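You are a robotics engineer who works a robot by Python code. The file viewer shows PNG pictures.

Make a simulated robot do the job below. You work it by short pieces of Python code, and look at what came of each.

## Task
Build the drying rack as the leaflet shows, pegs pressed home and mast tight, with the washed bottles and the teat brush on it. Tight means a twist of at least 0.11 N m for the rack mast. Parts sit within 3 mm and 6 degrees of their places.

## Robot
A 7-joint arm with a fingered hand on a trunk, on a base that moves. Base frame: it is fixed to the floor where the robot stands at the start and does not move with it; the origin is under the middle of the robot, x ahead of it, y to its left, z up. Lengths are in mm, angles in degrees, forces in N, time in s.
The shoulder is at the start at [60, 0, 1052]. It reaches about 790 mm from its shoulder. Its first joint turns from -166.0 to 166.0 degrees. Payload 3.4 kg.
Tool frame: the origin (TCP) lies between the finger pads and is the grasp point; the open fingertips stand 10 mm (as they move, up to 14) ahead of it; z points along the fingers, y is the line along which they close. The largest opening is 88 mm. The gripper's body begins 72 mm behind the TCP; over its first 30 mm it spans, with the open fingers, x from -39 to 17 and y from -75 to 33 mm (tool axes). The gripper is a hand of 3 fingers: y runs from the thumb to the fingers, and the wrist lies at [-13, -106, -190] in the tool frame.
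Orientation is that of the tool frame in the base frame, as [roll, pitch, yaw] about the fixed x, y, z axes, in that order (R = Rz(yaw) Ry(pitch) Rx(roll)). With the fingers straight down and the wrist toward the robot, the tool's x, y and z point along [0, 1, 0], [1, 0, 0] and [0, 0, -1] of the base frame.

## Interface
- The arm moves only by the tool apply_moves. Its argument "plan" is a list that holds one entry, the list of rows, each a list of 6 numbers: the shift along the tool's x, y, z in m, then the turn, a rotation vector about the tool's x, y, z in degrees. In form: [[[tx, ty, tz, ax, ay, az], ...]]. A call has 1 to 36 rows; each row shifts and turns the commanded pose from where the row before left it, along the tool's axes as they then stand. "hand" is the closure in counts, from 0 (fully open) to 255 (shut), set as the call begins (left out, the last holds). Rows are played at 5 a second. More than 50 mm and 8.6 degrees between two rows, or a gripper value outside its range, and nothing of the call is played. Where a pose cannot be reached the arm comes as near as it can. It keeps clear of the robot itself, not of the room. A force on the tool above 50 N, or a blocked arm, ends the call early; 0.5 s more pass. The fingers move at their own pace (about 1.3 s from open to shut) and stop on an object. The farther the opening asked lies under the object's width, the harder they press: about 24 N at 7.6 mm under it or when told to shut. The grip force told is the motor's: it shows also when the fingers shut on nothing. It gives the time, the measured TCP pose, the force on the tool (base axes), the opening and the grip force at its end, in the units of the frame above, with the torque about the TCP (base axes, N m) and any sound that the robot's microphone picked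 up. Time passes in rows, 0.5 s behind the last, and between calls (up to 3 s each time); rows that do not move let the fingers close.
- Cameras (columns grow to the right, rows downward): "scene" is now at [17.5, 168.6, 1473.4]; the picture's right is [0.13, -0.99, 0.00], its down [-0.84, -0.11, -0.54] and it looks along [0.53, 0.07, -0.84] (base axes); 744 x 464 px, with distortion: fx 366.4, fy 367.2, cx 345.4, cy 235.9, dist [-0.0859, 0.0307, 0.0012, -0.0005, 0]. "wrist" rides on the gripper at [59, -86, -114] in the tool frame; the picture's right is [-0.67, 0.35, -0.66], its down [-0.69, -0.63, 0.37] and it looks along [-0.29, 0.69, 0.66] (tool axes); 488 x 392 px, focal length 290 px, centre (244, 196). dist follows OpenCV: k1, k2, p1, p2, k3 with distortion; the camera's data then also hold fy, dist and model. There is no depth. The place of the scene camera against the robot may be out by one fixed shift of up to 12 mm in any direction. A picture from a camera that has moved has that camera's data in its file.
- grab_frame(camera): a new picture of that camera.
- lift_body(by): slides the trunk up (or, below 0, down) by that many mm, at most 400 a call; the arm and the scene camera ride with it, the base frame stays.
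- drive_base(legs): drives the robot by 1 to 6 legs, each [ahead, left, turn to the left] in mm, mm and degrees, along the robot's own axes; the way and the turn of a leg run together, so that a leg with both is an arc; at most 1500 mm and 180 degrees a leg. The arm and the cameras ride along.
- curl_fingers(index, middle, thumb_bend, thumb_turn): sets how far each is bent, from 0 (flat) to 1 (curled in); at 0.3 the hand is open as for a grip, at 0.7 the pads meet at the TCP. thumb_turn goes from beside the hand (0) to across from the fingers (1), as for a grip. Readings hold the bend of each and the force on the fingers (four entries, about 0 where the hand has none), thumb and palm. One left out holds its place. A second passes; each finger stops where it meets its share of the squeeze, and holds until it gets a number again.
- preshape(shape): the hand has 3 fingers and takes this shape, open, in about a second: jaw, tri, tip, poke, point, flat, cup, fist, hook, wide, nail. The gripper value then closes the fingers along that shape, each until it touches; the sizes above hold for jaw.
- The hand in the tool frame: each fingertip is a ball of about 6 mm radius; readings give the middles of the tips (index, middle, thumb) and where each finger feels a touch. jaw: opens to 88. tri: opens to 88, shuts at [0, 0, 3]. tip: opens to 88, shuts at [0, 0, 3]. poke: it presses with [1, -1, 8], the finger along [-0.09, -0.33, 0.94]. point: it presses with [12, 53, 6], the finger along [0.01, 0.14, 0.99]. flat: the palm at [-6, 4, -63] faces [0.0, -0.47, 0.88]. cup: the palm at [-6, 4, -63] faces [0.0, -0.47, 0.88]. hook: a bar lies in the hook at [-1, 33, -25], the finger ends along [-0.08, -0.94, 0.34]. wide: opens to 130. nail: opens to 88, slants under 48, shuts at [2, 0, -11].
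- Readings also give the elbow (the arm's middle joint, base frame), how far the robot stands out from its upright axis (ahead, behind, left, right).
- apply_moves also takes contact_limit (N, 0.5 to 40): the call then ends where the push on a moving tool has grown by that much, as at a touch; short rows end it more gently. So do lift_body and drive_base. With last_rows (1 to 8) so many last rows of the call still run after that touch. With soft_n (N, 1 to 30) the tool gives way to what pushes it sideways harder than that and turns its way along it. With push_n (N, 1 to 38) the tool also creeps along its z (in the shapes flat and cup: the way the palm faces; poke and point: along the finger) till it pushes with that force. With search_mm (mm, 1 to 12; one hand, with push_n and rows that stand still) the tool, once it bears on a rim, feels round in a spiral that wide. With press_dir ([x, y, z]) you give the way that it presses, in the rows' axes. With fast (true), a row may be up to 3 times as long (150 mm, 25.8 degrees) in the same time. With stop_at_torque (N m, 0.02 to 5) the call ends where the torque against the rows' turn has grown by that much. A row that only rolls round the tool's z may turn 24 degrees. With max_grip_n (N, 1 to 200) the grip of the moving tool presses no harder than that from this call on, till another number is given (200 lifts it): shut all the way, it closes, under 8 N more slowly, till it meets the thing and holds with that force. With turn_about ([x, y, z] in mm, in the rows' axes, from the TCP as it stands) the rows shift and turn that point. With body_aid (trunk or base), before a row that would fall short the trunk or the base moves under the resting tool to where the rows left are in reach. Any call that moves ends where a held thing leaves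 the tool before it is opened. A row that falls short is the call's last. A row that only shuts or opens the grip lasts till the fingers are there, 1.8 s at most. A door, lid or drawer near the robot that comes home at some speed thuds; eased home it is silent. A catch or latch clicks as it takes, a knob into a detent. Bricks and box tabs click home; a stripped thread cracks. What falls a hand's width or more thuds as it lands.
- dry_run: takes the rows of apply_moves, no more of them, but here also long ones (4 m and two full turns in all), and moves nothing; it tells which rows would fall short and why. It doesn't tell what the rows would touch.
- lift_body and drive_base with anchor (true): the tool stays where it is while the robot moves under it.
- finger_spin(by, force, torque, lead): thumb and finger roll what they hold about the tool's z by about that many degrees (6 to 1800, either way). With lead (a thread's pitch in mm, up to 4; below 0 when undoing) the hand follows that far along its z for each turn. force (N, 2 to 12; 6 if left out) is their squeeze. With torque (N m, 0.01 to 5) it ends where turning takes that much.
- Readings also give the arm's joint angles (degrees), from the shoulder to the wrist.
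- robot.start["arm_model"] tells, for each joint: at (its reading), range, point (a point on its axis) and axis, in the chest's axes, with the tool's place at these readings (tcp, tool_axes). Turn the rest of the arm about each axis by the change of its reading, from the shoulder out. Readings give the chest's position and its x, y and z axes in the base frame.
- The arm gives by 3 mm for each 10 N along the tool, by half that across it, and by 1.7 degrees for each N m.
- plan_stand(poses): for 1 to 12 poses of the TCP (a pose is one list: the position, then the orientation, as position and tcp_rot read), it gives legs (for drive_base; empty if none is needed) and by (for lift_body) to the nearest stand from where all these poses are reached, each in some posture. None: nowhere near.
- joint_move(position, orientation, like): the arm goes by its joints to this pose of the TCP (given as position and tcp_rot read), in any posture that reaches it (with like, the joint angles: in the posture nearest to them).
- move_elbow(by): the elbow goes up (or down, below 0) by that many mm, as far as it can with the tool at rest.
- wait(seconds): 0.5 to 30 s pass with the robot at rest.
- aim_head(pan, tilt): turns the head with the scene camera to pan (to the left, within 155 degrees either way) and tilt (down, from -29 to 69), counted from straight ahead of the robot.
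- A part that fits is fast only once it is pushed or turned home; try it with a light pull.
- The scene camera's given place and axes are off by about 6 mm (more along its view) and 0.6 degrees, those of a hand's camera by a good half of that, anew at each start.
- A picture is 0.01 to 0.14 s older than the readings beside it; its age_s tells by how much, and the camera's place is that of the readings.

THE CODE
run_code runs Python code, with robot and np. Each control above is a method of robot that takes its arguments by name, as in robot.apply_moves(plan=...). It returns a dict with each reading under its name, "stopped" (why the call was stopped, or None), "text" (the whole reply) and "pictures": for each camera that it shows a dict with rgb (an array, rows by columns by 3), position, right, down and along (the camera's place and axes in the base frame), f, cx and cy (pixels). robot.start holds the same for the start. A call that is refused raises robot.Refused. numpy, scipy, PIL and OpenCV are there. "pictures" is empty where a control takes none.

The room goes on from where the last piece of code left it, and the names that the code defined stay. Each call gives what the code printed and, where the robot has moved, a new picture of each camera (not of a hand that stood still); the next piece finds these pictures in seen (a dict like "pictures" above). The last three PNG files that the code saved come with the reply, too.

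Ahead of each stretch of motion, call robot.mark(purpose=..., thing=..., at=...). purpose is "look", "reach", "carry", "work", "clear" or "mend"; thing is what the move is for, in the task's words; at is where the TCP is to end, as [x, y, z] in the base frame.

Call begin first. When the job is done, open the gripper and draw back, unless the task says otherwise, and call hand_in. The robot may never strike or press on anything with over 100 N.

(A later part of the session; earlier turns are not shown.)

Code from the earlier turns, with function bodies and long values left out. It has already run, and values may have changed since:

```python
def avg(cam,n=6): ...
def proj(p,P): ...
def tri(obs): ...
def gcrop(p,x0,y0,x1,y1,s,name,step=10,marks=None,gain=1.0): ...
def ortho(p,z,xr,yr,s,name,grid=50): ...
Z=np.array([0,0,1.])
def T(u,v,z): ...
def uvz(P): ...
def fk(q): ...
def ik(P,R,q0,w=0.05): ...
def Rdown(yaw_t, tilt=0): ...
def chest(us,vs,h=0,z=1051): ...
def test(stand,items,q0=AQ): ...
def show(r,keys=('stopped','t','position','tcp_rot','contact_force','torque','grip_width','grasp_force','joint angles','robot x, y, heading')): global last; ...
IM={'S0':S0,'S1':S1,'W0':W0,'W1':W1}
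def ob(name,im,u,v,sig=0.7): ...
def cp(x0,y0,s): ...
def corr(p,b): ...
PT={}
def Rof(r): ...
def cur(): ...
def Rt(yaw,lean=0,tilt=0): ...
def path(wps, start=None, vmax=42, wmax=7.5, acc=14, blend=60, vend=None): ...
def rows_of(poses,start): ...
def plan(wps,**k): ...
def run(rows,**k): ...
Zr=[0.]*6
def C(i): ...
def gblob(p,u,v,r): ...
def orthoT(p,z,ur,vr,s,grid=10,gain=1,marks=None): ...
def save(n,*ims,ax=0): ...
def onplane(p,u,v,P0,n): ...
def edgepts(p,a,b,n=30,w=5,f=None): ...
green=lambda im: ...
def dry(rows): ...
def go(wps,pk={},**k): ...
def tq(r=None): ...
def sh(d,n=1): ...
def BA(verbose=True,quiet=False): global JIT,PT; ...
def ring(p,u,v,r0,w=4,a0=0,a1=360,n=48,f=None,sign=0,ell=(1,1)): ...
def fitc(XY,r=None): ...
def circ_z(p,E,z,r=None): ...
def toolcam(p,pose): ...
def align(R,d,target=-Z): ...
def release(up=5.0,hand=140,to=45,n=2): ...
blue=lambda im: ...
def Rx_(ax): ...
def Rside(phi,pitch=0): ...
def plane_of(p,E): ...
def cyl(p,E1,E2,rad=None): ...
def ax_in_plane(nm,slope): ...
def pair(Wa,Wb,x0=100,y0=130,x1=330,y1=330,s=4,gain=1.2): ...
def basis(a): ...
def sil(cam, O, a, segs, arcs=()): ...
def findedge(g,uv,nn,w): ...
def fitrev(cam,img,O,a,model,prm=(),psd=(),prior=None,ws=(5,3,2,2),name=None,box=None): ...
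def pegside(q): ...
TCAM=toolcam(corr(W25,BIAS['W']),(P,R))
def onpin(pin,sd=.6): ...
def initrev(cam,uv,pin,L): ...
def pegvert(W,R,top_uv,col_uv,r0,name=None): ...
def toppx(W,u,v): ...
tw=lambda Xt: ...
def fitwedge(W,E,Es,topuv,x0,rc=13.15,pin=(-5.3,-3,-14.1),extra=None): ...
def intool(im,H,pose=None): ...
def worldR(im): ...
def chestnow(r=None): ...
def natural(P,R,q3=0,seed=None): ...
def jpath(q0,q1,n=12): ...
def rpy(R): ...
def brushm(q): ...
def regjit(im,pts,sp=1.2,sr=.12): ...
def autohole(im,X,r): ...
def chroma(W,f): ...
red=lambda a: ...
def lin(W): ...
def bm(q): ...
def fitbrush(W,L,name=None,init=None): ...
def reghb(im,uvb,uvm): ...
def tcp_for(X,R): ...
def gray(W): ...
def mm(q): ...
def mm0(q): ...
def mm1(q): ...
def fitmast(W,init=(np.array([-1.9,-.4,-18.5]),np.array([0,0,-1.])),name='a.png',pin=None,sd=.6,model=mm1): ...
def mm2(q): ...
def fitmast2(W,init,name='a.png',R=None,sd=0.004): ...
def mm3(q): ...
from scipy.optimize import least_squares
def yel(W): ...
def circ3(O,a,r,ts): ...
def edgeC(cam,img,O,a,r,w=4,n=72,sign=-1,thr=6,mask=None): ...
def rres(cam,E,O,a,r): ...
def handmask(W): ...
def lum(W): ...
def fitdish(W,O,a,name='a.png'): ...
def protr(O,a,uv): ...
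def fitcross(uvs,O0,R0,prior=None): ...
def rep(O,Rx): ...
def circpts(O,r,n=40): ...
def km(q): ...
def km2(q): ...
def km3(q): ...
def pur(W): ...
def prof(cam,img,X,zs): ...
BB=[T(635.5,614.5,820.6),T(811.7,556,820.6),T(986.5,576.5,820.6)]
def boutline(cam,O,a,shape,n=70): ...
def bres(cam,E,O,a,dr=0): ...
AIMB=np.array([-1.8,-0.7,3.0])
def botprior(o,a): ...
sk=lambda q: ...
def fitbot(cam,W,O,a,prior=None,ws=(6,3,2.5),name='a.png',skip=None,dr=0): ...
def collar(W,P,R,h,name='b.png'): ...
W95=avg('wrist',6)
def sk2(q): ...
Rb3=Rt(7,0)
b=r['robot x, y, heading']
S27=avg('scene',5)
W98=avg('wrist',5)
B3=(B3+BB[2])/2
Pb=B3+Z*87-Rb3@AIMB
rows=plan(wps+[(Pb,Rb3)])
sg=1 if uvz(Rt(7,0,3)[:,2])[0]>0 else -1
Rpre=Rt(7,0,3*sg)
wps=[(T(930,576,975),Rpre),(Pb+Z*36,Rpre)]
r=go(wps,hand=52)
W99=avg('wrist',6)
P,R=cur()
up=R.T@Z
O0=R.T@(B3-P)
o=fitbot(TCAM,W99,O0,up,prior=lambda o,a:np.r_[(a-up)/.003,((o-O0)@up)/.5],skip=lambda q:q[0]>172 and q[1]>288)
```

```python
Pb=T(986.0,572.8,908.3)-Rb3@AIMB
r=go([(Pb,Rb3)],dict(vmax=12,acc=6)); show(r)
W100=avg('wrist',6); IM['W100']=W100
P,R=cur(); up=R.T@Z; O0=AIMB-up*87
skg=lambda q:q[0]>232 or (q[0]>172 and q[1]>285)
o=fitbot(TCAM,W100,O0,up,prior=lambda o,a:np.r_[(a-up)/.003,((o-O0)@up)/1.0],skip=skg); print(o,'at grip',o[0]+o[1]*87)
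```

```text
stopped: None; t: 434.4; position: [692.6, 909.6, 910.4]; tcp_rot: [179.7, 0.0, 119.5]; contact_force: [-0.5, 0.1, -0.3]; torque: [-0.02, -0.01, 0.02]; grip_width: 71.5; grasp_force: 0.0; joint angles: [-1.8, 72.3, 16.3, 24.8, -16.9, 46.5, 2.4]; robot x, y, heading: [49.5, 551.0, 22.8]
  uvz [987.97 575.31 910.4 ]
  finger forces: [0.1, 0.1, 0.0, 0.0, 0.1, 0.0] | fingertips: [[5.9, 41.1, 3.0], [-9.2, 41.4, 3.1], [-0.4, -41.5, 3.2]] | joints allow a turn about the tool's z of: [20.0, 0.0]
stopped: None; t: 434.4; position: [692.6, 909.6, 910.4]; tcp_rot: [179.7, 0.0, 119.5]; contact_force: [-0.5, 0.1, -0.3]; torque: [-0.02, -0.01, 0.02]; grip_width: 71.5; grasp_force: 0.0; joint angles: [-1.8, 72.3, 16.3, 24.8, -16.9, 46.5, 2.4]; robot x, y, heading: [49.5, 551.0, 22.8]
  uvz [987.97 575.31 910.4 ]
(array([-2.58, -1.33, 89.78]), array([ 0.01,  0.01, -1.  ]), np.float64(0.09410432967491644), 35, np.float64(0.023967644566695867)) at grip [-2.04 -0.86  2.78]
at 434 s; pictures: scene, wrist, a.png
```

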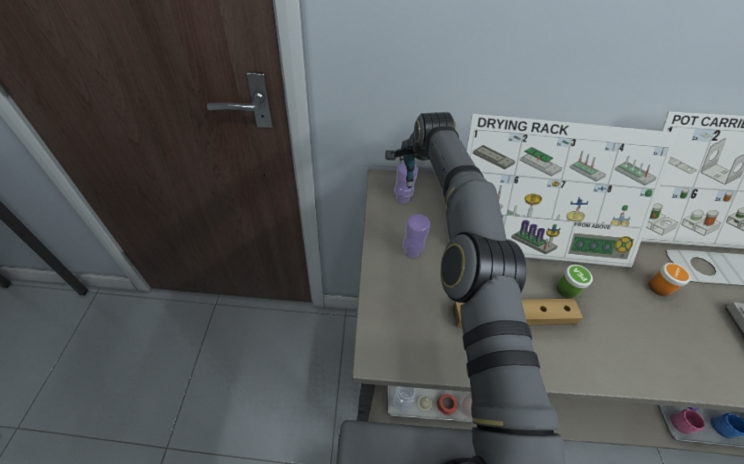

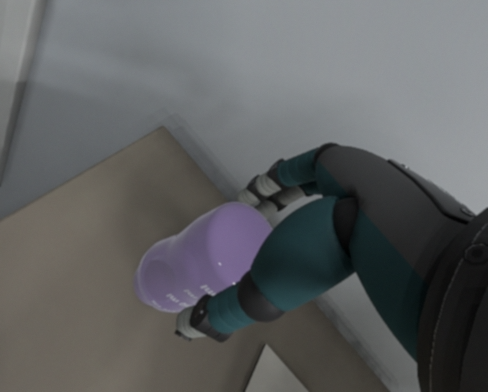

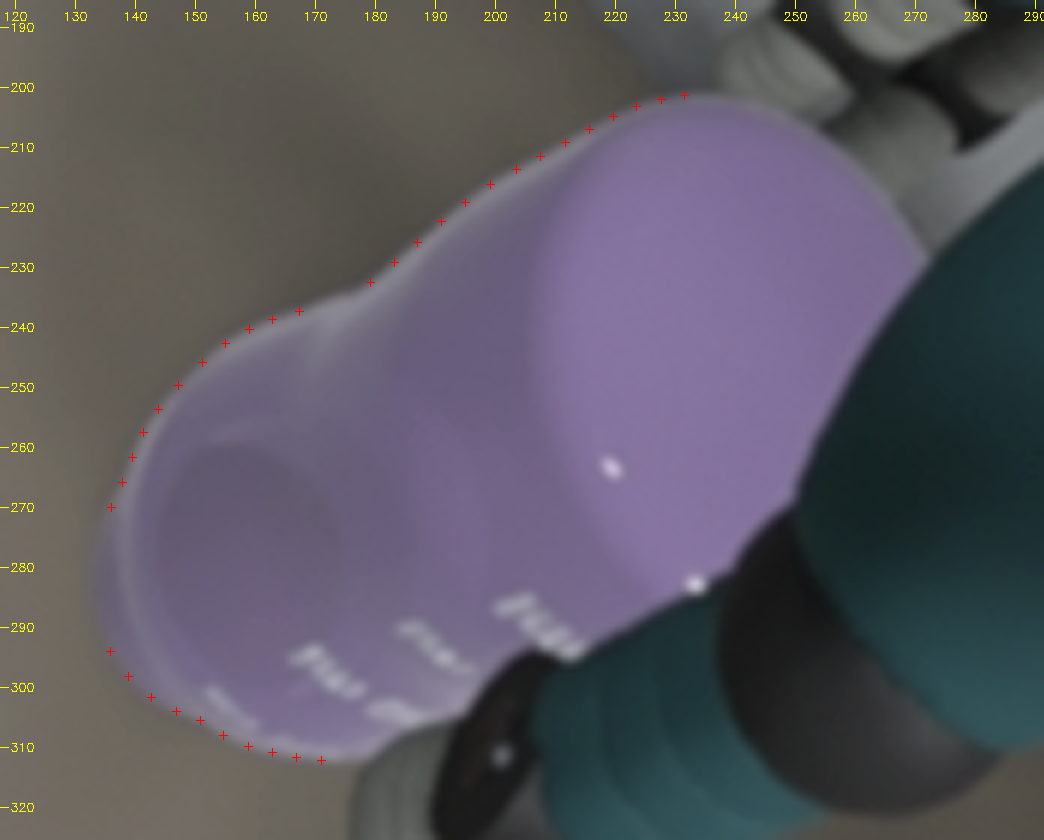

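```python
r=run([Zr]*2,hand=255,max_grip_n=10); show(r)
W101=avg('wrist',6); IM['W101']=W101
o=fitbot(TCAM,W101,o[0],o[1],prior=lambda o,a:[(o[2]-89.8)/.5],skip=skg); print(o,'at grip',o[0]+o[1]*87)
Ob,ab=o[0],o[1]
P,R=cur()
h2=np.r_[PT['h2'][:2],0]
robot.mark(purpose="carry",thing="washed bottle",at=list(map(float,h2+Z*941)))
Rp=Rt(-15,0)
wps=[(T(982,575,932),R),(T(905,572,1040),R),(T(770,520,1058),Rt(4,0)),(T(715,330,1058),Rt(-8,0)),(T(690,170,1058),Rp)]
pk=dict(vmax=38,acc=8,blend=70)
rows=plan(wps,**pk); print(len(rows),dry(rows))
r=go(wps,pk); show(r)
r=robot.drive_base(legs=[[-3,-350,0]]); last=r; show(r)
b=r['robot x, y, heading']; print(uvz(np.array([b[0],b[1],0.])))
W102=avg('wrist',6); IM['W102']=W102; S28=avg('scene',5); IM['S28']=S28
P,R=cur(); up=R.T@Z
o=fitbot(TCAM,W102,Ob,ab,prior=lambda o,a:[(o[2]-89.8)/.5],skip=skg,name='b.png'); print(o,'at grip',o[0]+o[1]*87,'axis',uvz(R@o[1]),'neck',uvz(P+R@o[0]))
```

```text
stopped: None; t: 436.6; position: [692.6, 909.7, 910.3]; tcp_rot: [179.7, 0.0, 119.5]; contact_force: [-0.2, 0.5, 1.1]; torque: [0.01, -0.04, 0.0]; grip_width: 39.2; grasp_force: 10.2; joint angles: [-1.8, 72.3, 16.3, 24.9, -16.9, 46.4, 2.4]; robot x, y, heading: [49.5, 551.0, 22.8]
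  uvz [988.01 575.41 910.3 ]
  mean force: [-0.08, -0.12, 0.04] | finger forces: [6.4, 3.8, 0.0, 0.1, 9.9, 0.1] | fingertips: [[4.5, 22.5, 2.3], [-10.6, 22.0, 3.1], [-0.7, -31.8, 1.5]] | touch: [[3.0, 19.7, 3.3], [-7.6, 18.8, 3.6], [0.9, -26.8, 1.2]] | joints allow a turn about the tool's z of: [20.0, 0.0]
stopped: None; t: 436.6; position: [692.6, 909.7, 910.3]; tcp_rot: [179.7, 0.0, 119.5]; contact_force: [-0.2, 0.5, 1.1]; torque: [0.01, -0.04, 0.0]; grip_width: 39.2; grasp_force: 10.2; joint angles: [-1.8, 72.3, 16.3, 24.9, -16.9, 46.4, 2.4]; robot x, y, heading: [49.5, 551.0, 22.8]
  uvz [988.01 575.41 910.3 ]
(array([-3.77, -2.83, 89.73]), array([ 0.03, -0.01, -1.  ]), np.float64(0.11166284130842286), 36, np.float64(0.0027231238643832256)) at grip [-1.55 -3.75  2.76]
22 True
stopped: None; t: 442.2; position: [572.4, 420.8, 1060.5]; tcp_rot: [-179.6, 0.1, 97.7]; contact_force: [-0.4, 0.2, 0.2]; torque: [0.01, -0.02, 0.01]; grip_width: 38.6; grasp_force: 10.3; joint angles: [44.3, 15.2, -5.4, 89.4, 28.9, 47.5, -48.7]; robot x, y, heading: [49.5, 551.0, 22.8]
  uvz [ 689.86  169.72 1060.5 ]
  finger forces: [6.3, 3.8, 0.0, 0.0, 9.9, 0.0] | fingertips: [[4.5, 22.5, 2.3], [-8.5, 21.9, 2.6], [-0.7, -31.8, 1.5]] | touch: [[4.8, 19.0, 3.4], [-8.3, 19.6, 3.1], [0.9, -26.7, 1.9]] | joints allow a turn about the tool's z of: [140.0, -70.0]
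stopped: None; t: 442.2; position: [572.4, 420.8, 1060.5]; tcp_rot: [-179.6, 0.1, 97.7]; contact_force: [-0.4, 0.2, 0.2]; torque: [0.01, -0.02, 0.01]; grip_width: 38.6; grasp_force: 10.3; joint angles: [44.3, 15.2, -5.4, 89.4, 28.9, 47.5, -48.7]; robot x, y, heading: [49.5, 551.0, 22.8]
  uvz [ 689.86  169.72 1060.5 ]
stopped: None; t: 444.7; position: [705.1, 94.4, 1059.9]; tcp_rot: [-179.6, 0.1, 97.7]; contact_force: [0.0, -0.7, 0.4]; torque: [0.02, -0.01, 0.03]; grip_width: 38.7; grasp_force: 10.2; joint angles: [44.3, 15.2, -5.4, 89.5, 29.0, 47.5, -48.8]; robot x, y, heading: [179.7, 224.5, 22.6]
  uvz [ 687.55 -182.62 1059.9 ]
[251.93 138.64   0.  ]
(array([-2.08, -3.35, 89.55]), array([-0.01,  0.02, -1.  ]), np.float64(0.3008566332323248), 34, np.float64(0.09871811096029859)) at grip [-2.53 -1.81  2.56] axis [ 0.02 -0.01  1.  ] neck [ 683.14 -183.76  970.38]
at 445 s; pictures: scene, wrist, a.png, b.png
```

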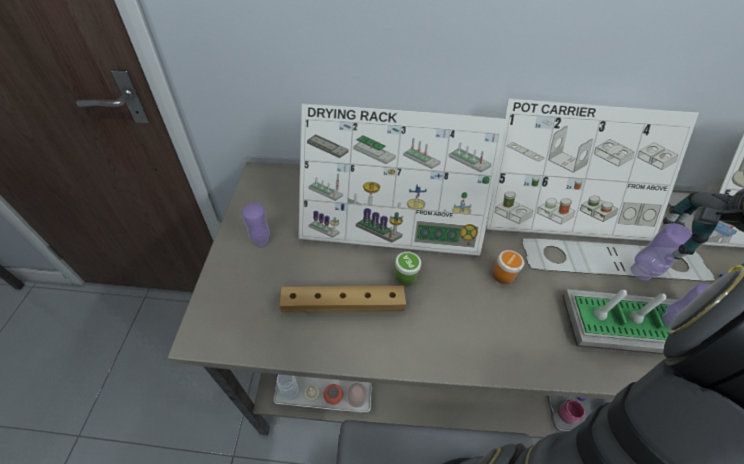

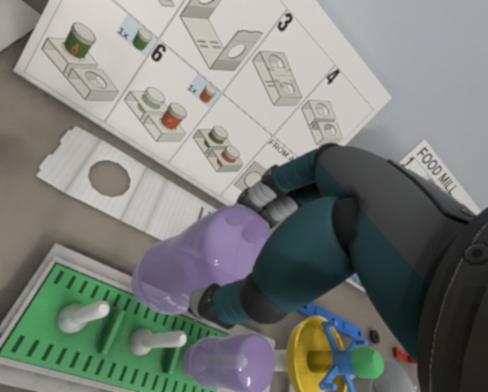

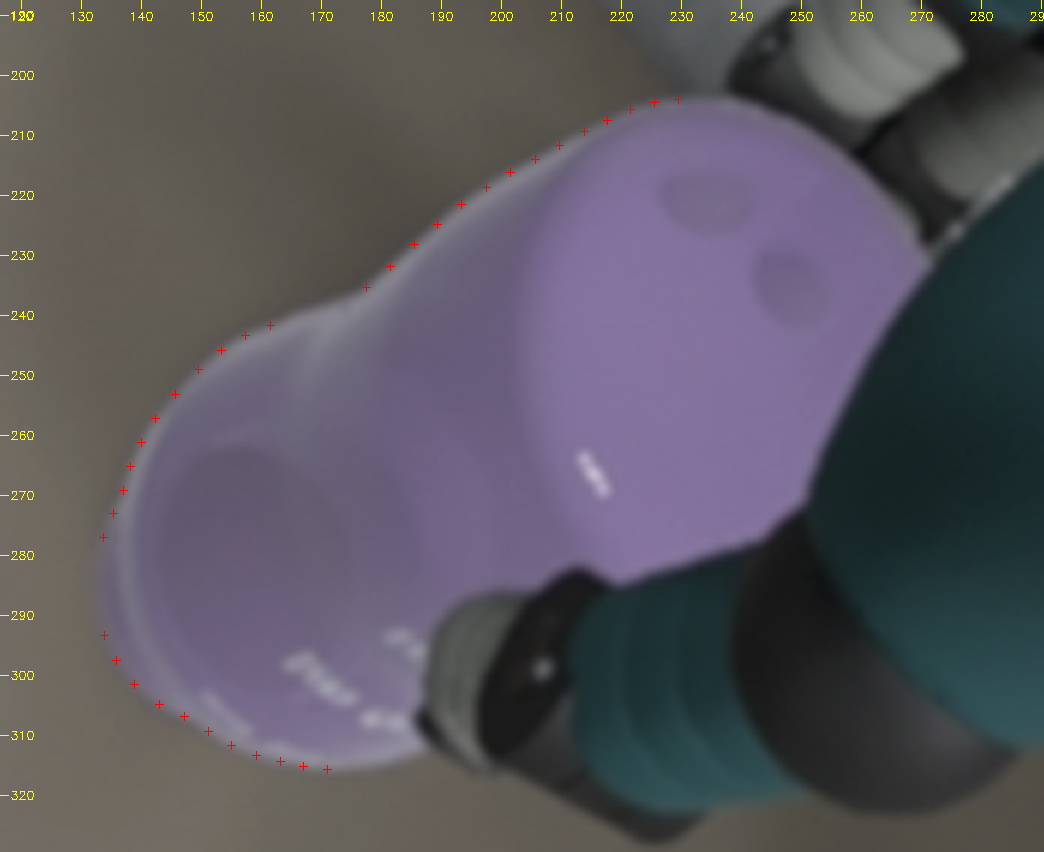

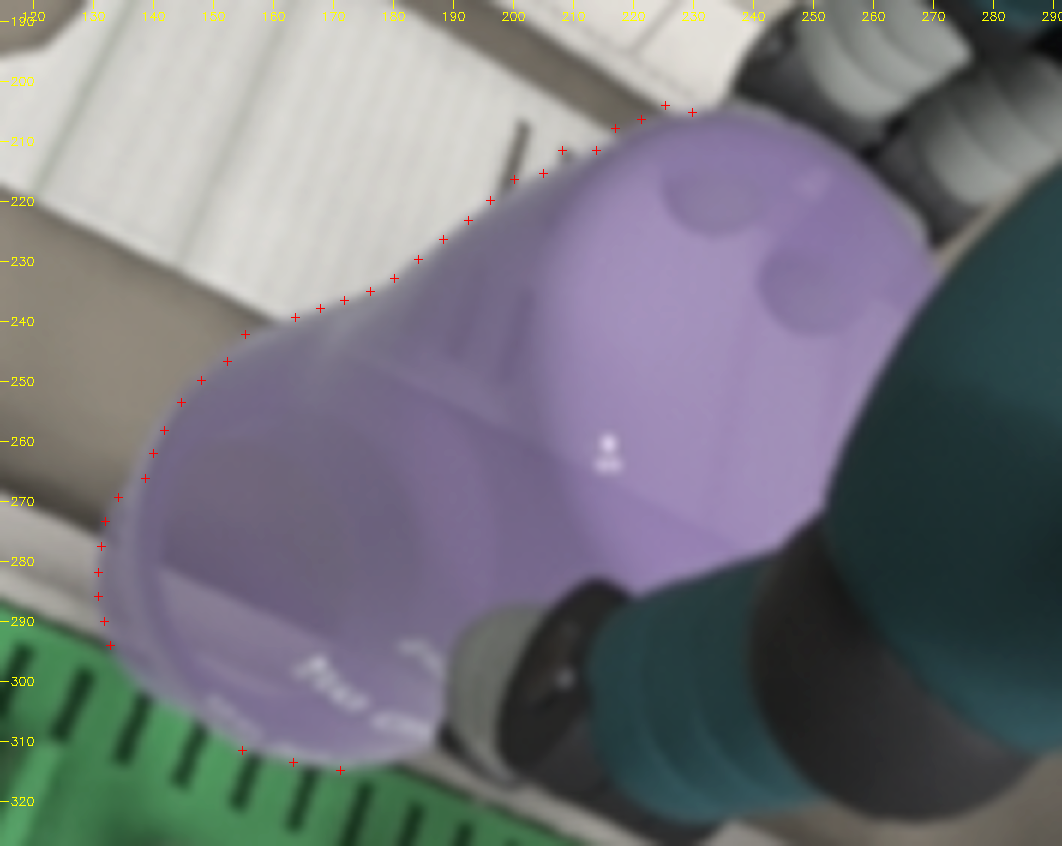

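```python
def collar(W,P,R,h,name='b.png',z=851.):
    up=R.T@Z; g=W['rgb'].astype(float); im=-(g[...,1]-(g[...,0]+g[...,2])/2)
    O=R.T@(np.r_[h[:2],z]-P); r_=12.8
    for w in (6,2.5):
        E=edgeC(TCAM,im,O,up,r_,w=w,n=48,thr=5)
        c=proj(TCAM,O)[0]; ax=proj(TCAM,O+up*30)[0]-c; ax/=np.linalg.norm(ax); e=(E-c)/np.linalg.norm(E-c,axis=1)[:,None]; E=E[e@ax<0.25]
        e1,e2=basis(up); f=least_squares(lambda x:np.r_[rres(TCAM,E,O+e1*x[0]+e2*x[1],up,x[2]),(x[2]-12.75)*2],[0,0,r_],loss='soft_l1',f_scale=.2); O=O+e1*f.x[0]+e2*f.x[1]; r_=f.x[2]
    if name: gcrop(W,max(int(c[0])-30,0),int(c[1])-30,int(c[0])+30,min(int(c[1])+30,391),12,name,marks=[tuple(q) for q in E])
    return O,r_,len(E)
h1=np.r_[PT['h1'][:2],0]
Oc=collar(W102,P,R,h2); H2=P+R@Oc[0]; print(Oc,uvz(H2))
Oc1=collar(W102,P,R,h1,None); print(Oc1,uvz(P+R@Oc1[0]))
Ob,ab=(Ob+o[0]*2)/3,np.array([0,0,-1.])
Rp=Rt(-7,0); Hx=np.r_[H2[:2],0]+T(0.3,1.0,0)
wps=[(Hx+Z*965-Rp@Ob,Rp),(Hx+Z*903-Rp@Ob,Rp)]
r=go(wps,dict(vmax=24,acc=7,blend=22)); show(r)
W103=avg('wrist',6); IM['W103']=W103
P,R=cur(); up=R.T@Z
o=fitbot(TCAM,W103,o[0],o[1],prior=lambda o,a:np.r_[(o[2]-89.8)/.5,((o+a*87)[:2]-[-2.2,-3])/.7],skip=skg,name='a.png'); print(o,'at grip',o[0]+o[1]*87,'axis',uvz(R@o[1]),'neck',uvz(P+R@o[0]))
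Oc1=collar(W103,P,R,h1,None); print('h1',Oc1,uvz(P+R@Oc1[0]),'-> h2',uvz(P+R@Oc1[0])+[-2.4,-72,0])
gcrop(W103,100,250,200,335,10,'c.png',gain=1.2,step=5)
```

```text
(array([-59.78, -10.94, 209.09]), np.float64(13.023940375013703), 28) [ 660.21 -237.6   851.  ]
(array([ 10.08, -26.76, 209.07]), np.float64(13.08701528005045), 28) [ 662.75 -166.02  851.  ]
stopped: None; t: 446.8; position: [702.2, 37.5, 990.2]; tcp_rot: [-179.7, -0.2, 105.3]; contact_force: [0.3, -0.6, 0.2]; torque: [0.02, 0.02, 0.0]; grip_width: 38.9; grasp_force: 9.8; joint angles: [54.6, 26.9, -3.1, 85.9, 39.6, 48.8, -71.6]; robot x, y, heading: [179.6, 224.6, 22.6]
  uvz [ 663.1  -234.07  990.2 ]
  finger forces: [6.6, 3.3, 0.0, 0.0, 9.9, 0.0] | fingertips: [[5.7, 23.5, 2.6], [-8.5, 21.9, 2.6], [0.2, -30.0, 1.7]] | touch: [[5.0, 18.2, 3.0], [-8.0, 19.2, 3.3], [0.9, -26.4, 1.7]] | joints allow a turn about the tool's z of: [150.0, -60.0]
stopped: None; t: 446.8; position: [702.2, 37.5, 990.2]; tcp_rot: [-179.7, -0.2, 105.3]; contact_force: [0.3, -0.6, 0.2]; torque: [0.02, 0.02, 0.0]; grip_width: 38.9; grasp_force: 9.8; joint angles: [54.6, 26.9, -3.1, 85.9, 39.6, 48.8, -71.6]; robot x, y, heading: [179.6, 224.6, 22.6]
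  uvz [ 663.1  -234.07  990.2 ]
(array([-0.59, -3.38, 89.66]), array([-0.02,  0.  , -1.  ]), np.float64(0.24405324663097616), 28, np.float64(0.04122458310670396)) at grip [-1.96 -3.18  2.67] axis [ 0.01 -0.02  1.  ] neck [ 659.24 -233.87  900.55]
h1 (array([ 68.15,  -9.75, 139.49]), np.float64(12.847710026680232), 28) [ 661.3  -164.67  851.  ] -> h2 [ 658.9  -236.67  851.  ]
at 447 s; pictures: scene, wrist, b.png, a.png, c.png
```

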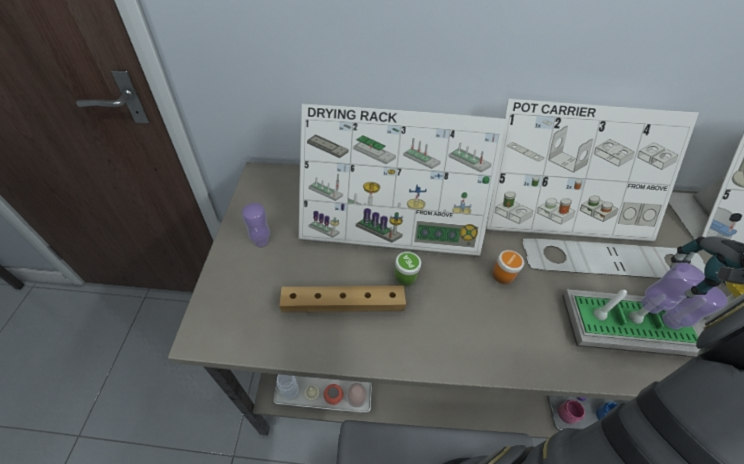

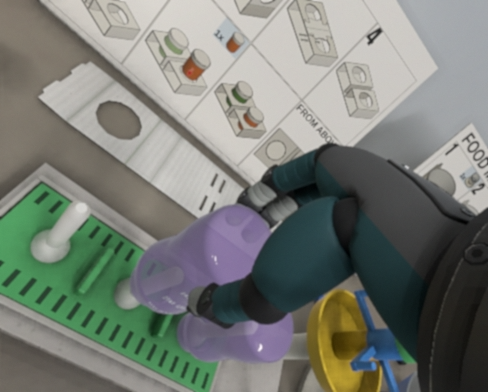

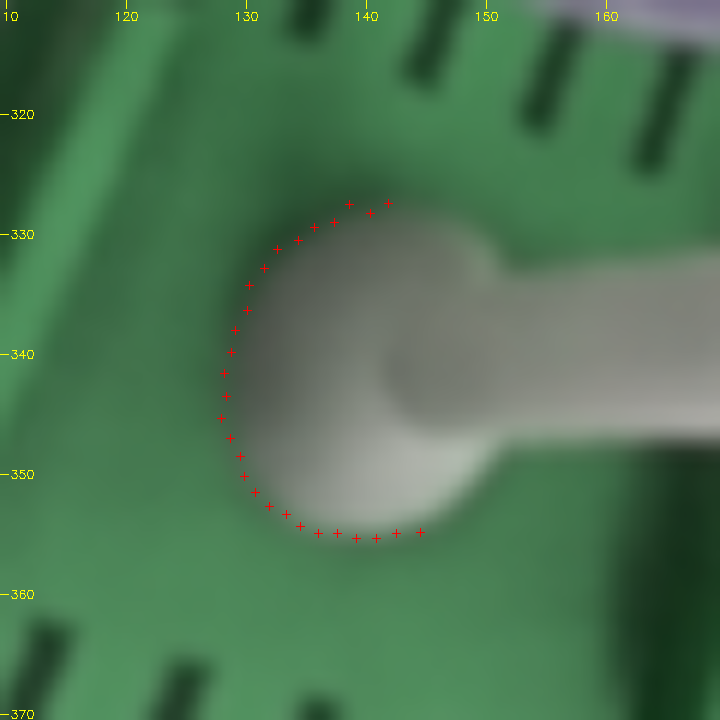

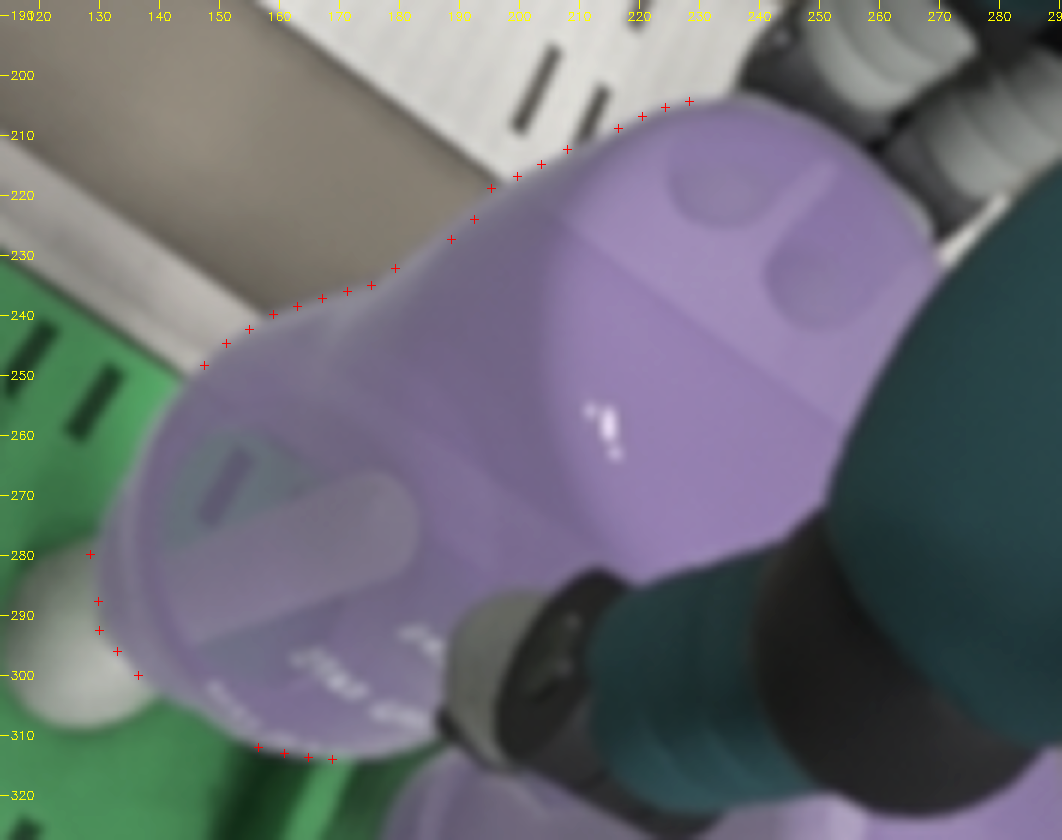

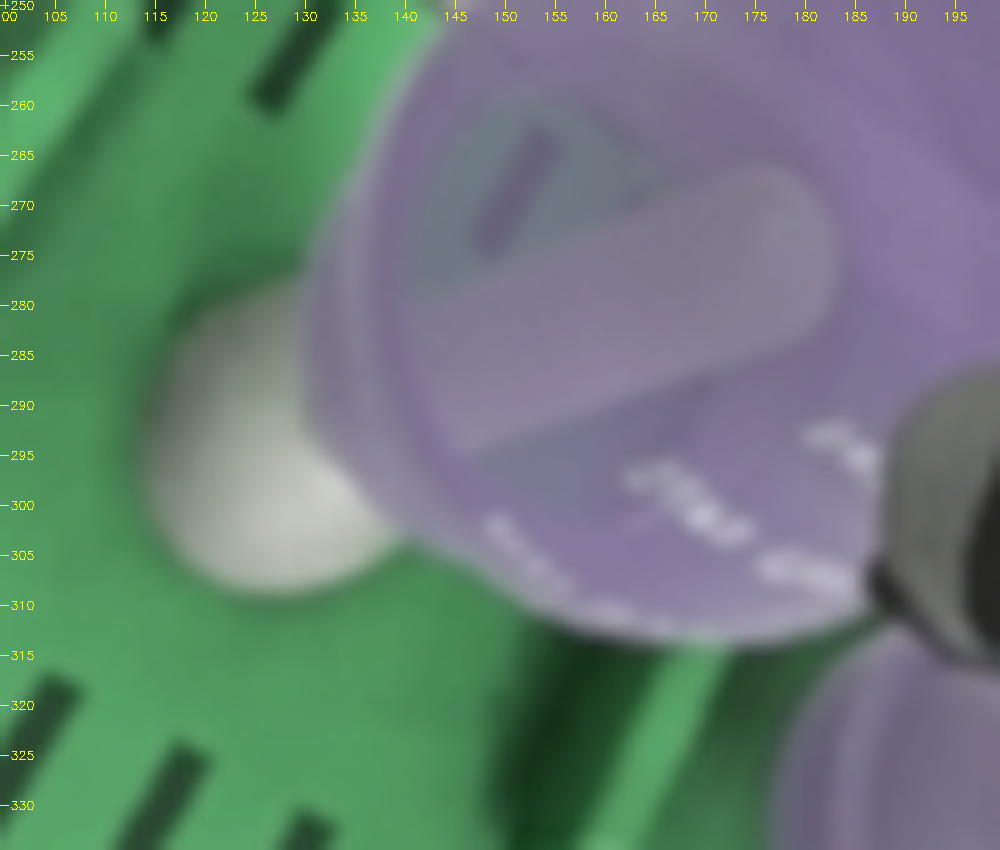

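```python
Oc=collar(W103,P,R,h2); print(Oc,uvz(P+R@Oc[0]))
tgt=(P+R@Oc[0]+P+R@Oc1[0]+T(-2.4,-72,0))/2+T(0,0.45,0)
d=tgt-(P+R@o[0]); print(uvz(d))
r=run(sh(np.r_[d[:2],-10])+sh(-Z*16)+sh(-Z*10)+sh(-Z*4))
r=run(sh(-Z*15,5),contact_limit=2.5); show(r)
W104=avg('wrist',6); IM['W104']=W104
def enh(W):
    l=W['rgb'].astype(float)[...,1]; m=l[255:305,140:180].mean(); return dict(W,rgb=np.dstack([np.clip((l-m)*8+128,0,255)]*3).astype(np.uint8))
pair(enh(W95),enh(W104),125,245,195,315,11,1.0)
```

```text
(array([ -2.72,  -3.48, 139.21]), np.float64(12.803549284926785), 28) [ 658.65 -235.77  851.  ]
[ -0.46  -1.9  -49.55]
stopped: None; t: 448.1; position: [701.5, 36.0, 952.1]; tcp_rot: [-179.8, -0.2, 105.3]; contact_force: [0.1, 0.4, -0.5]; torque: [0.02, 0.03, -0.01]; grip_width: 38.9; grasp_force: 10.7; joint angles: [55.9, 30.0, -1.5, 88.7, 42.6, 44.0, -76.7]; robot x, y, heading: [179.6, 224.6, 22.6]
  uvz [ 661.88 -235.19  952.1 ]
  finger forces: [6.5, 3.5, 0.0, 0.0, 10.0, 0.1] | fingertips: [[5.7, 23.5, 2.6], [-8.5, 21.9, 2.6], [0.2, -30.0, 1.7]] | touch: [[4.2, 20.3, 3.5], [-8.2, 18.8, 3.2], [1.5, -27.5, 2.1]] | joints allow a turn about the tool's z of: [160.0, -60.0]
stopped: stopped in row 5: the force on the tool changed by as much as was asked; the commanded pose now lies on the row's line, as far along as the tool got; t: 449.9; position: [702.0, 35.8, 940.2]; tcp_rot: [-179.8, -0.2, 105.3]; contact_force: [0.3, -0.3, 1.8]; torque: [-0.01, 0.02, -0.01]; grip_width: 38.9; grasp_force: 9.7; joint angles: [56.3, 31.1, -0.9, 89.4, 43.5, 42.5, -78.2]; robot x, y, heading: [179.6, 224.6, 22.6]
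  uvz [ 662.26 -235.57  940.2 ]
  finger forces: [6.6, 3.5, 0.1, 0.1, 9.9, 0.0] | fingertips: [[5.7, 23.5, 2.6], [-8.5, 21.9, 2.6], [1.1, -31.6, 1.5]] | touch: [[4.6, 19.3, 2.4], [-7.2, 19.1, 3.2], [1.1, -27.1, 1.5]] | joints allow a turn about the tool's z of: [160.0, -60.0] | stopped in row 5: the force on the tool changed by as much as was asked; the commanded pose now lies on the row's line, as far along as the tool got
stopped: stopped in row 5: the force on the tool changed by as much as was asked; the commanded pose now lies on the row's line, as far along as the tool got; t: 449.9; position: [702.0, 35.8, 940.2]; tcp_rot: [-179.8, -0.2, 105.3]; contact_force: [0.3, -0.3, 1.8]; torque: [-0.01, 0.02, -0.01]; grip_width: 38.9; grasp_force: 9.7; joint angles: [56.3, 31.1, -0.9, 89.4, 43.5, 42.5, -78.2]; robot x, y, heading: [179.6, 224.6, 22.6]
  uvz [ 662.26 -235.57  940.2 ]
at 450 s; pictures: scene, wrist, b.png, a.png
```

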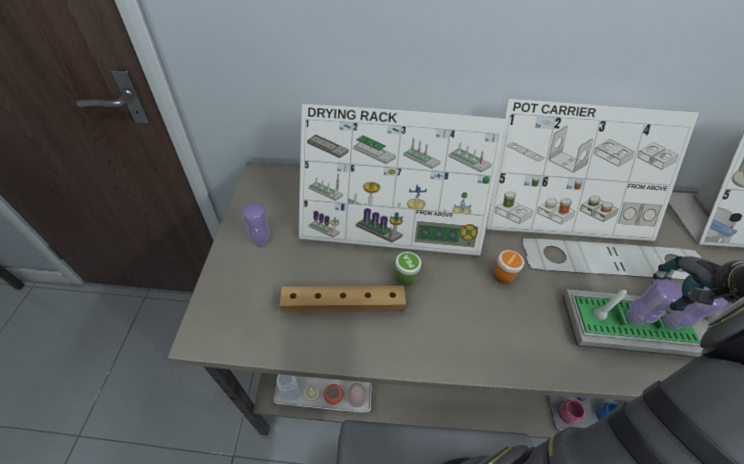

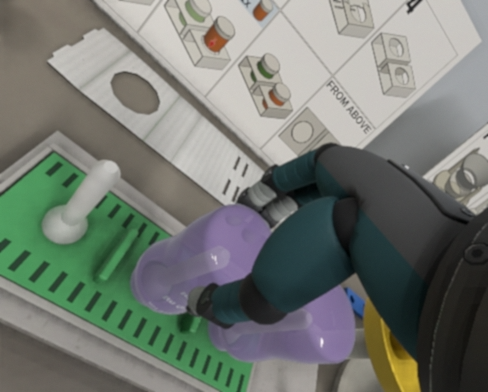

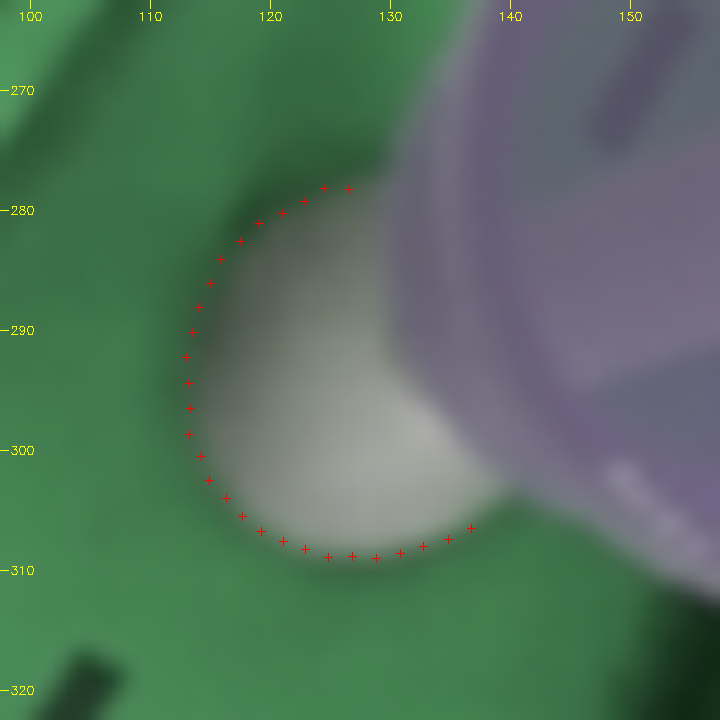

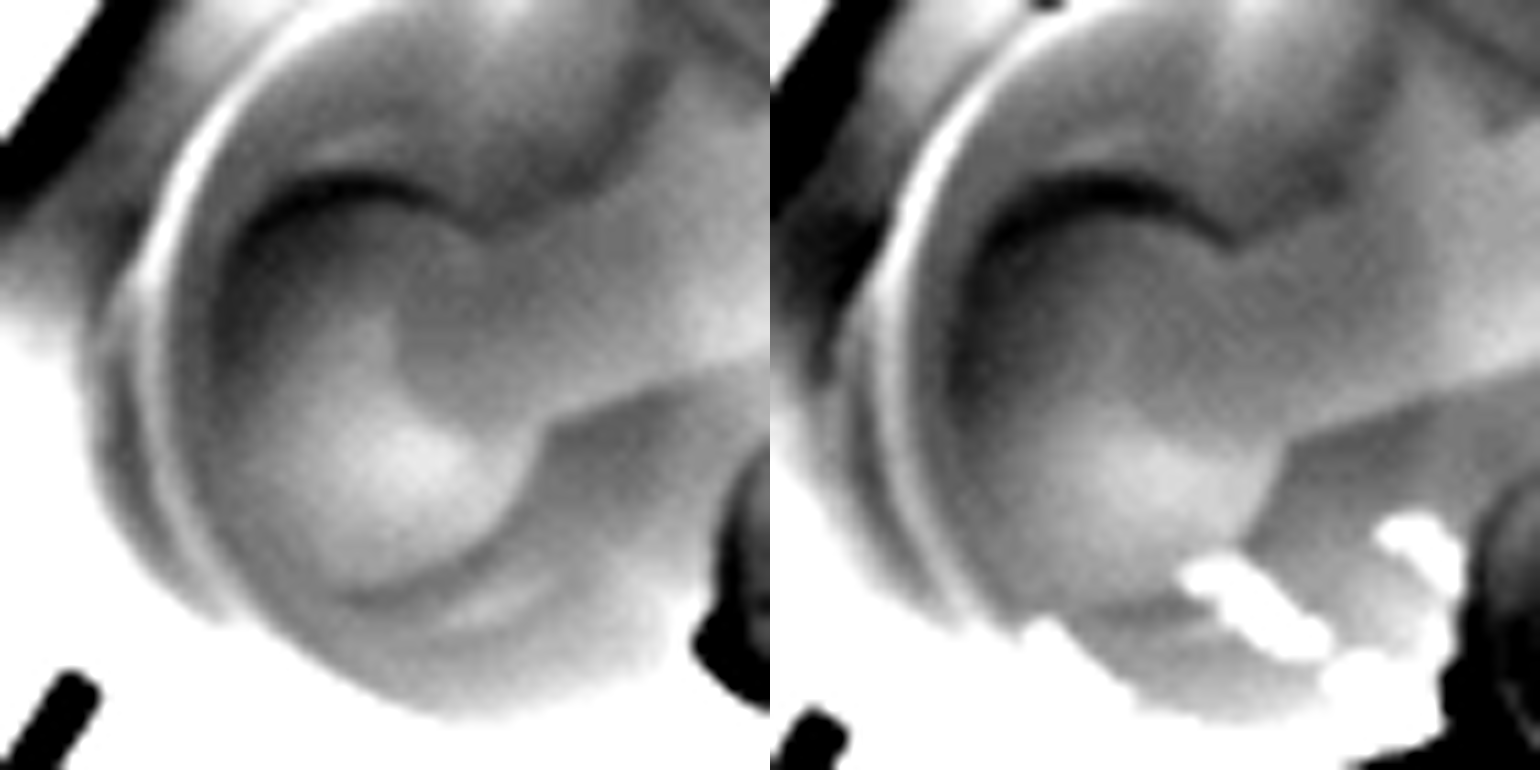

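```python
P,R=cur()
robot.mark(purpose="clear",thing="washed bottle",at=list(map(float,P+Z*70)))
r=run([Zr]*2,hand=55,max_grip_n=200); show(r)
W105=avg('wrist',4); IM['W105']=W105
B2=T(812,555,820.6); Rb2=Rt(38,0); Pb=B2+Z*87-Rb2@AIMB
robot.mark(purpose="reach",thing="washed bottle",at=list(map(float,Pb)))
wps=[(P+Z*62,R),(T(725,20,1015),Rt(0,0)),(T(745,330,1000),Rt(22,0)),(T(795,520,975),Rt(36,0)),(Pb+Z*38,Rb2)]
pk=dict(blend=50)
r=go(wps,pk); show(r)
W106=avg('wrist',6); IM['W106']=W106; S29=avg('scene',5); IM['S29']=S29
P,R=cur(); up=R.T@Z; O0=R.T@(B2-P)
o=fitbot(TCAM,W106,O0,up,prior=lambda o,a:np.r_[(a-up)/.003,((o-O0)@up)/.5],skip=lambda q:q[0]>172 and q[1]>288); print(o,uvz(P+R@o[0]),uvz(P+R@(o[0]+o[1]*87)))
gcrop(S29,560,230,744,360,6,'b.png',gain=1.2)
```

```text
stopped: None; t: 451.5; position: [702.0, 35.6, 939.7]; tcp_rot: [-179.8, -0.2, 105.3]; contact_force: [-0.5, 0.0, 0.3]; torque: [-0.02, 0.0, -0.03]; grip_width: 69.9; grasp_force: 0.1; joint angles: [56.4, 31.2, -0.9, 89.4, 43.6, 42.5, -78.3]; robot x, y, heading: [179.6, 224.6, 22.6]
  uvz [ 662.19 -235.75  939.7 ]
  mean force: [-0.08, 0.04, 0.56] | finger forces: [0.0, 0.1, 0.0, 0.0, 0.0, 0.0] | fingertips: [[5.0, 39.6, 3.5], [-9.9, 40.5, 3.5], [0.4, -40.9, 3.4]] | joints allow a turn about the tool's z of: [160.0, -60.0]
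stopped: None; t: 451.5; position: [702.0, 35.6, 939.7]; tcp_rot: [-179.8, -0.2, 105.3]; contact_force: [-0.5, 0.0, 0.3]; torque: [-0.02, 0.0, -0.03]; grip_width: 69.9; grasp_force: 0.1; joint angles: [56.4, 31.2, -0.9, 89.4, 43.6, 42.5, -78.3]; robot x, y, heading: [179.6, 224.6, 22.6]
  uvz [ 662.19 -235.75  939.7 ]
stopped: None; t: 457.6; position: [533.9, 824.6, 947.4]; tcp_rot: [179.8, 0.4, 150.9]; contact_force: [-0.1, 1.0, 0.1]; torque: [0.01, 0.03, 0.01]; grip_width: 69.9; grasp_force: 0.1; joint angles: [-28.2, 55.6, 23.3, 50.4, -27.9, 40.5, 12.7]; robot x, y, heading: [179.6, 224.6, 22.6]
  uvz [808.82 557.52 947.4 ]
  finger forces: [0.0, 0.1, 0.0, 0.0, 0.0, 0.1] | fingertips: [[5.0, 39.6, 3.5], [-9.9, 40.5, 3.5], [0.4, -40.9, 3.4]] | joints allow a turn about the tool's z of: [40.0, -30.0]
stopped: None; t: 457.6; position: [533.9, 824.6, 947.4]; tcp_rot: [179.8, 0.4, 150.9]; contact_force: [-0.1, 1.0, 0.1]; torque: [0.01, 0.03, 0.01]; grip_width: 69.9; grasp_force: 0.1; joint angles: [-28.2, 55.6, 23.3, 50.4, -27.9, 40.5, 12.7]; robot x, y, heading: [179.6, 224.6, 22.6]
  uvz [808.82 557.52 947.4 ]
(array([ -3.89,   2.07, 123.13]), array([ 0.  , -0.02, -1.  ]), np.float64(0.14571415284472877), 63, np.float64(0.05886985090295482)) [813.73 555.35 824.31] [811.6  554.85 911.28]
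at 458 s; pictures: scene, wrist, a.png, b.png
```

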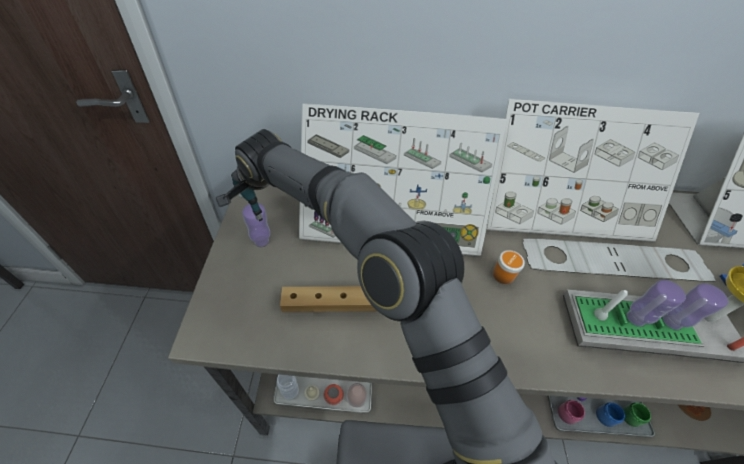

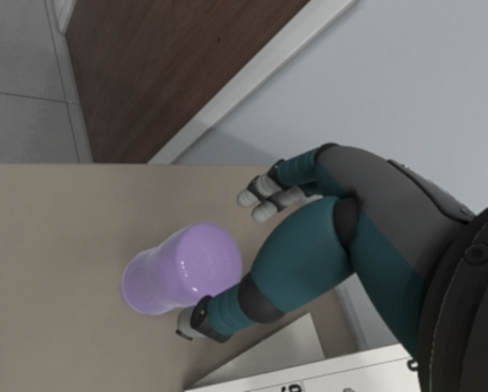

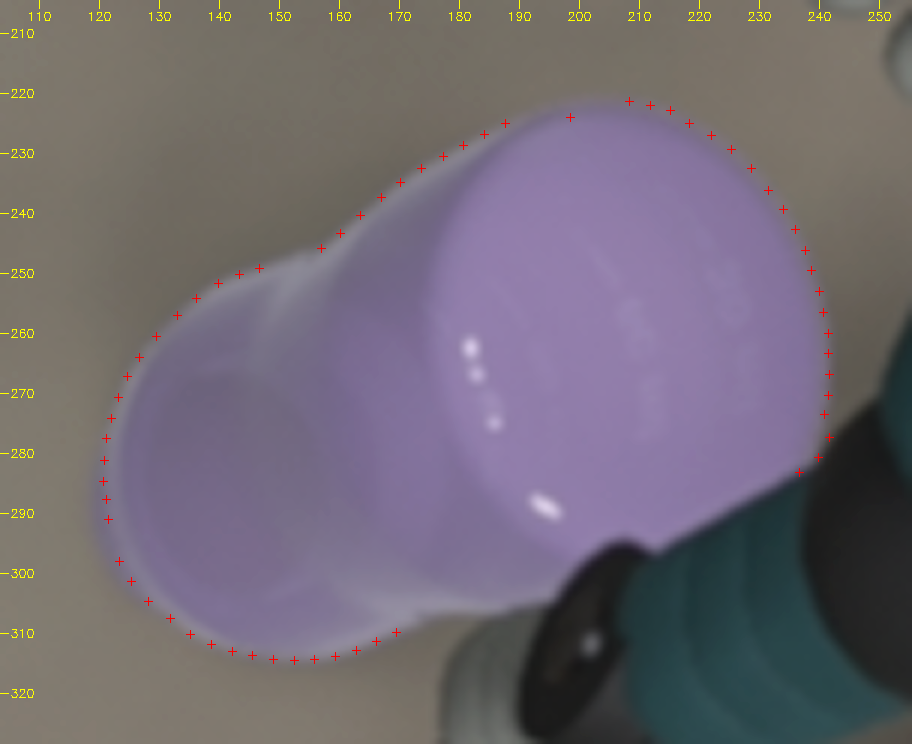

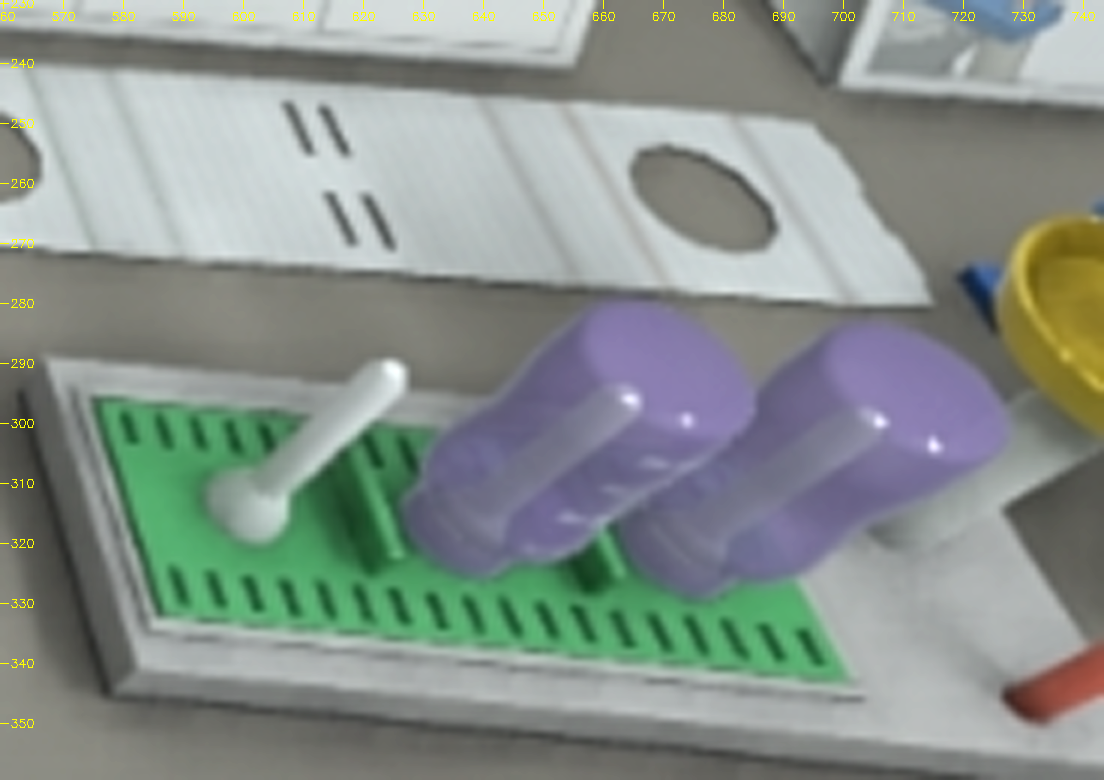

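```python
Pb=T(812.5,554.8,908.5)-Rb2@AIMB
r=go([(Pb,Rb2)],dict(vmax=12,acc=6)); show(r)
W107=avg('wrist',6); IM['W107']=W107
P,R=cur(); up=R.T@Z; O0=AIMB-up*87
o=fitbot(TCAM,W107,O0,up,prior=lambda o,a:np.r_[(a-up)/.003,((o-O0)@up)/1.0],skip=skg); print(o,'at grip',o[0]+o[1]*87)
```

```text
stopped: None; t: 458.9; position: [538.7, 823.5, 910.6]; tcp_rot: [-179.9, -0.1, 150.4]; contact_force: [-0.4, 0.3, 0.2]; torque: [0.01, -0.01, -0.01]; grip_width: 69.9; grasp_force: 0.0; joint angles: [-28.1, 58.6, 22.3, 51.5, -28.1, 36.6, 13.5]; robot x, y, heading: [179.6, 224.6, 22.6]
  uvz [812.83 554.66 910.6 ]
  finger forces: [0.1, 0.0, 0.0, 0.0, 0.0, 0.1] | fingertips: [[5.0, 39.6, 3.5], [-9.9, 40.5, 3.5], [0.4, -40.9, 3.4]] | joints allow a turn about the tool's z of: [40.0, -30.0]
stopped: None; t: 458.9; position: [538.7, 823.5, 910.6]; tcp_rot: [-179.9, -0.1, 150.4]; contact_force: [-0.4, 0.3, 0.2]; torque: [0.01, -0.01, -0.01]; grip_width: 69.9; grasp_force: 0.0; joint angles: [-28.1, 58.6, 22.3, 51.5, -28.1, 36.6, 13.5]; robot x, y, heading: [179.6, 224.6, 22.6]
  uvz [812.83 554.66 910.6 ]
(array([-1.6 ,  0.35, 90.23]), array([ 0.01, -0.  , -1.  ]), np.float64(0.09616941756252118), 35, np.float64(0.0013172533291871957)) at grip [-1.08  0.12  3.23]
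at 459 s; pictures: scene, wrist, a.png
```

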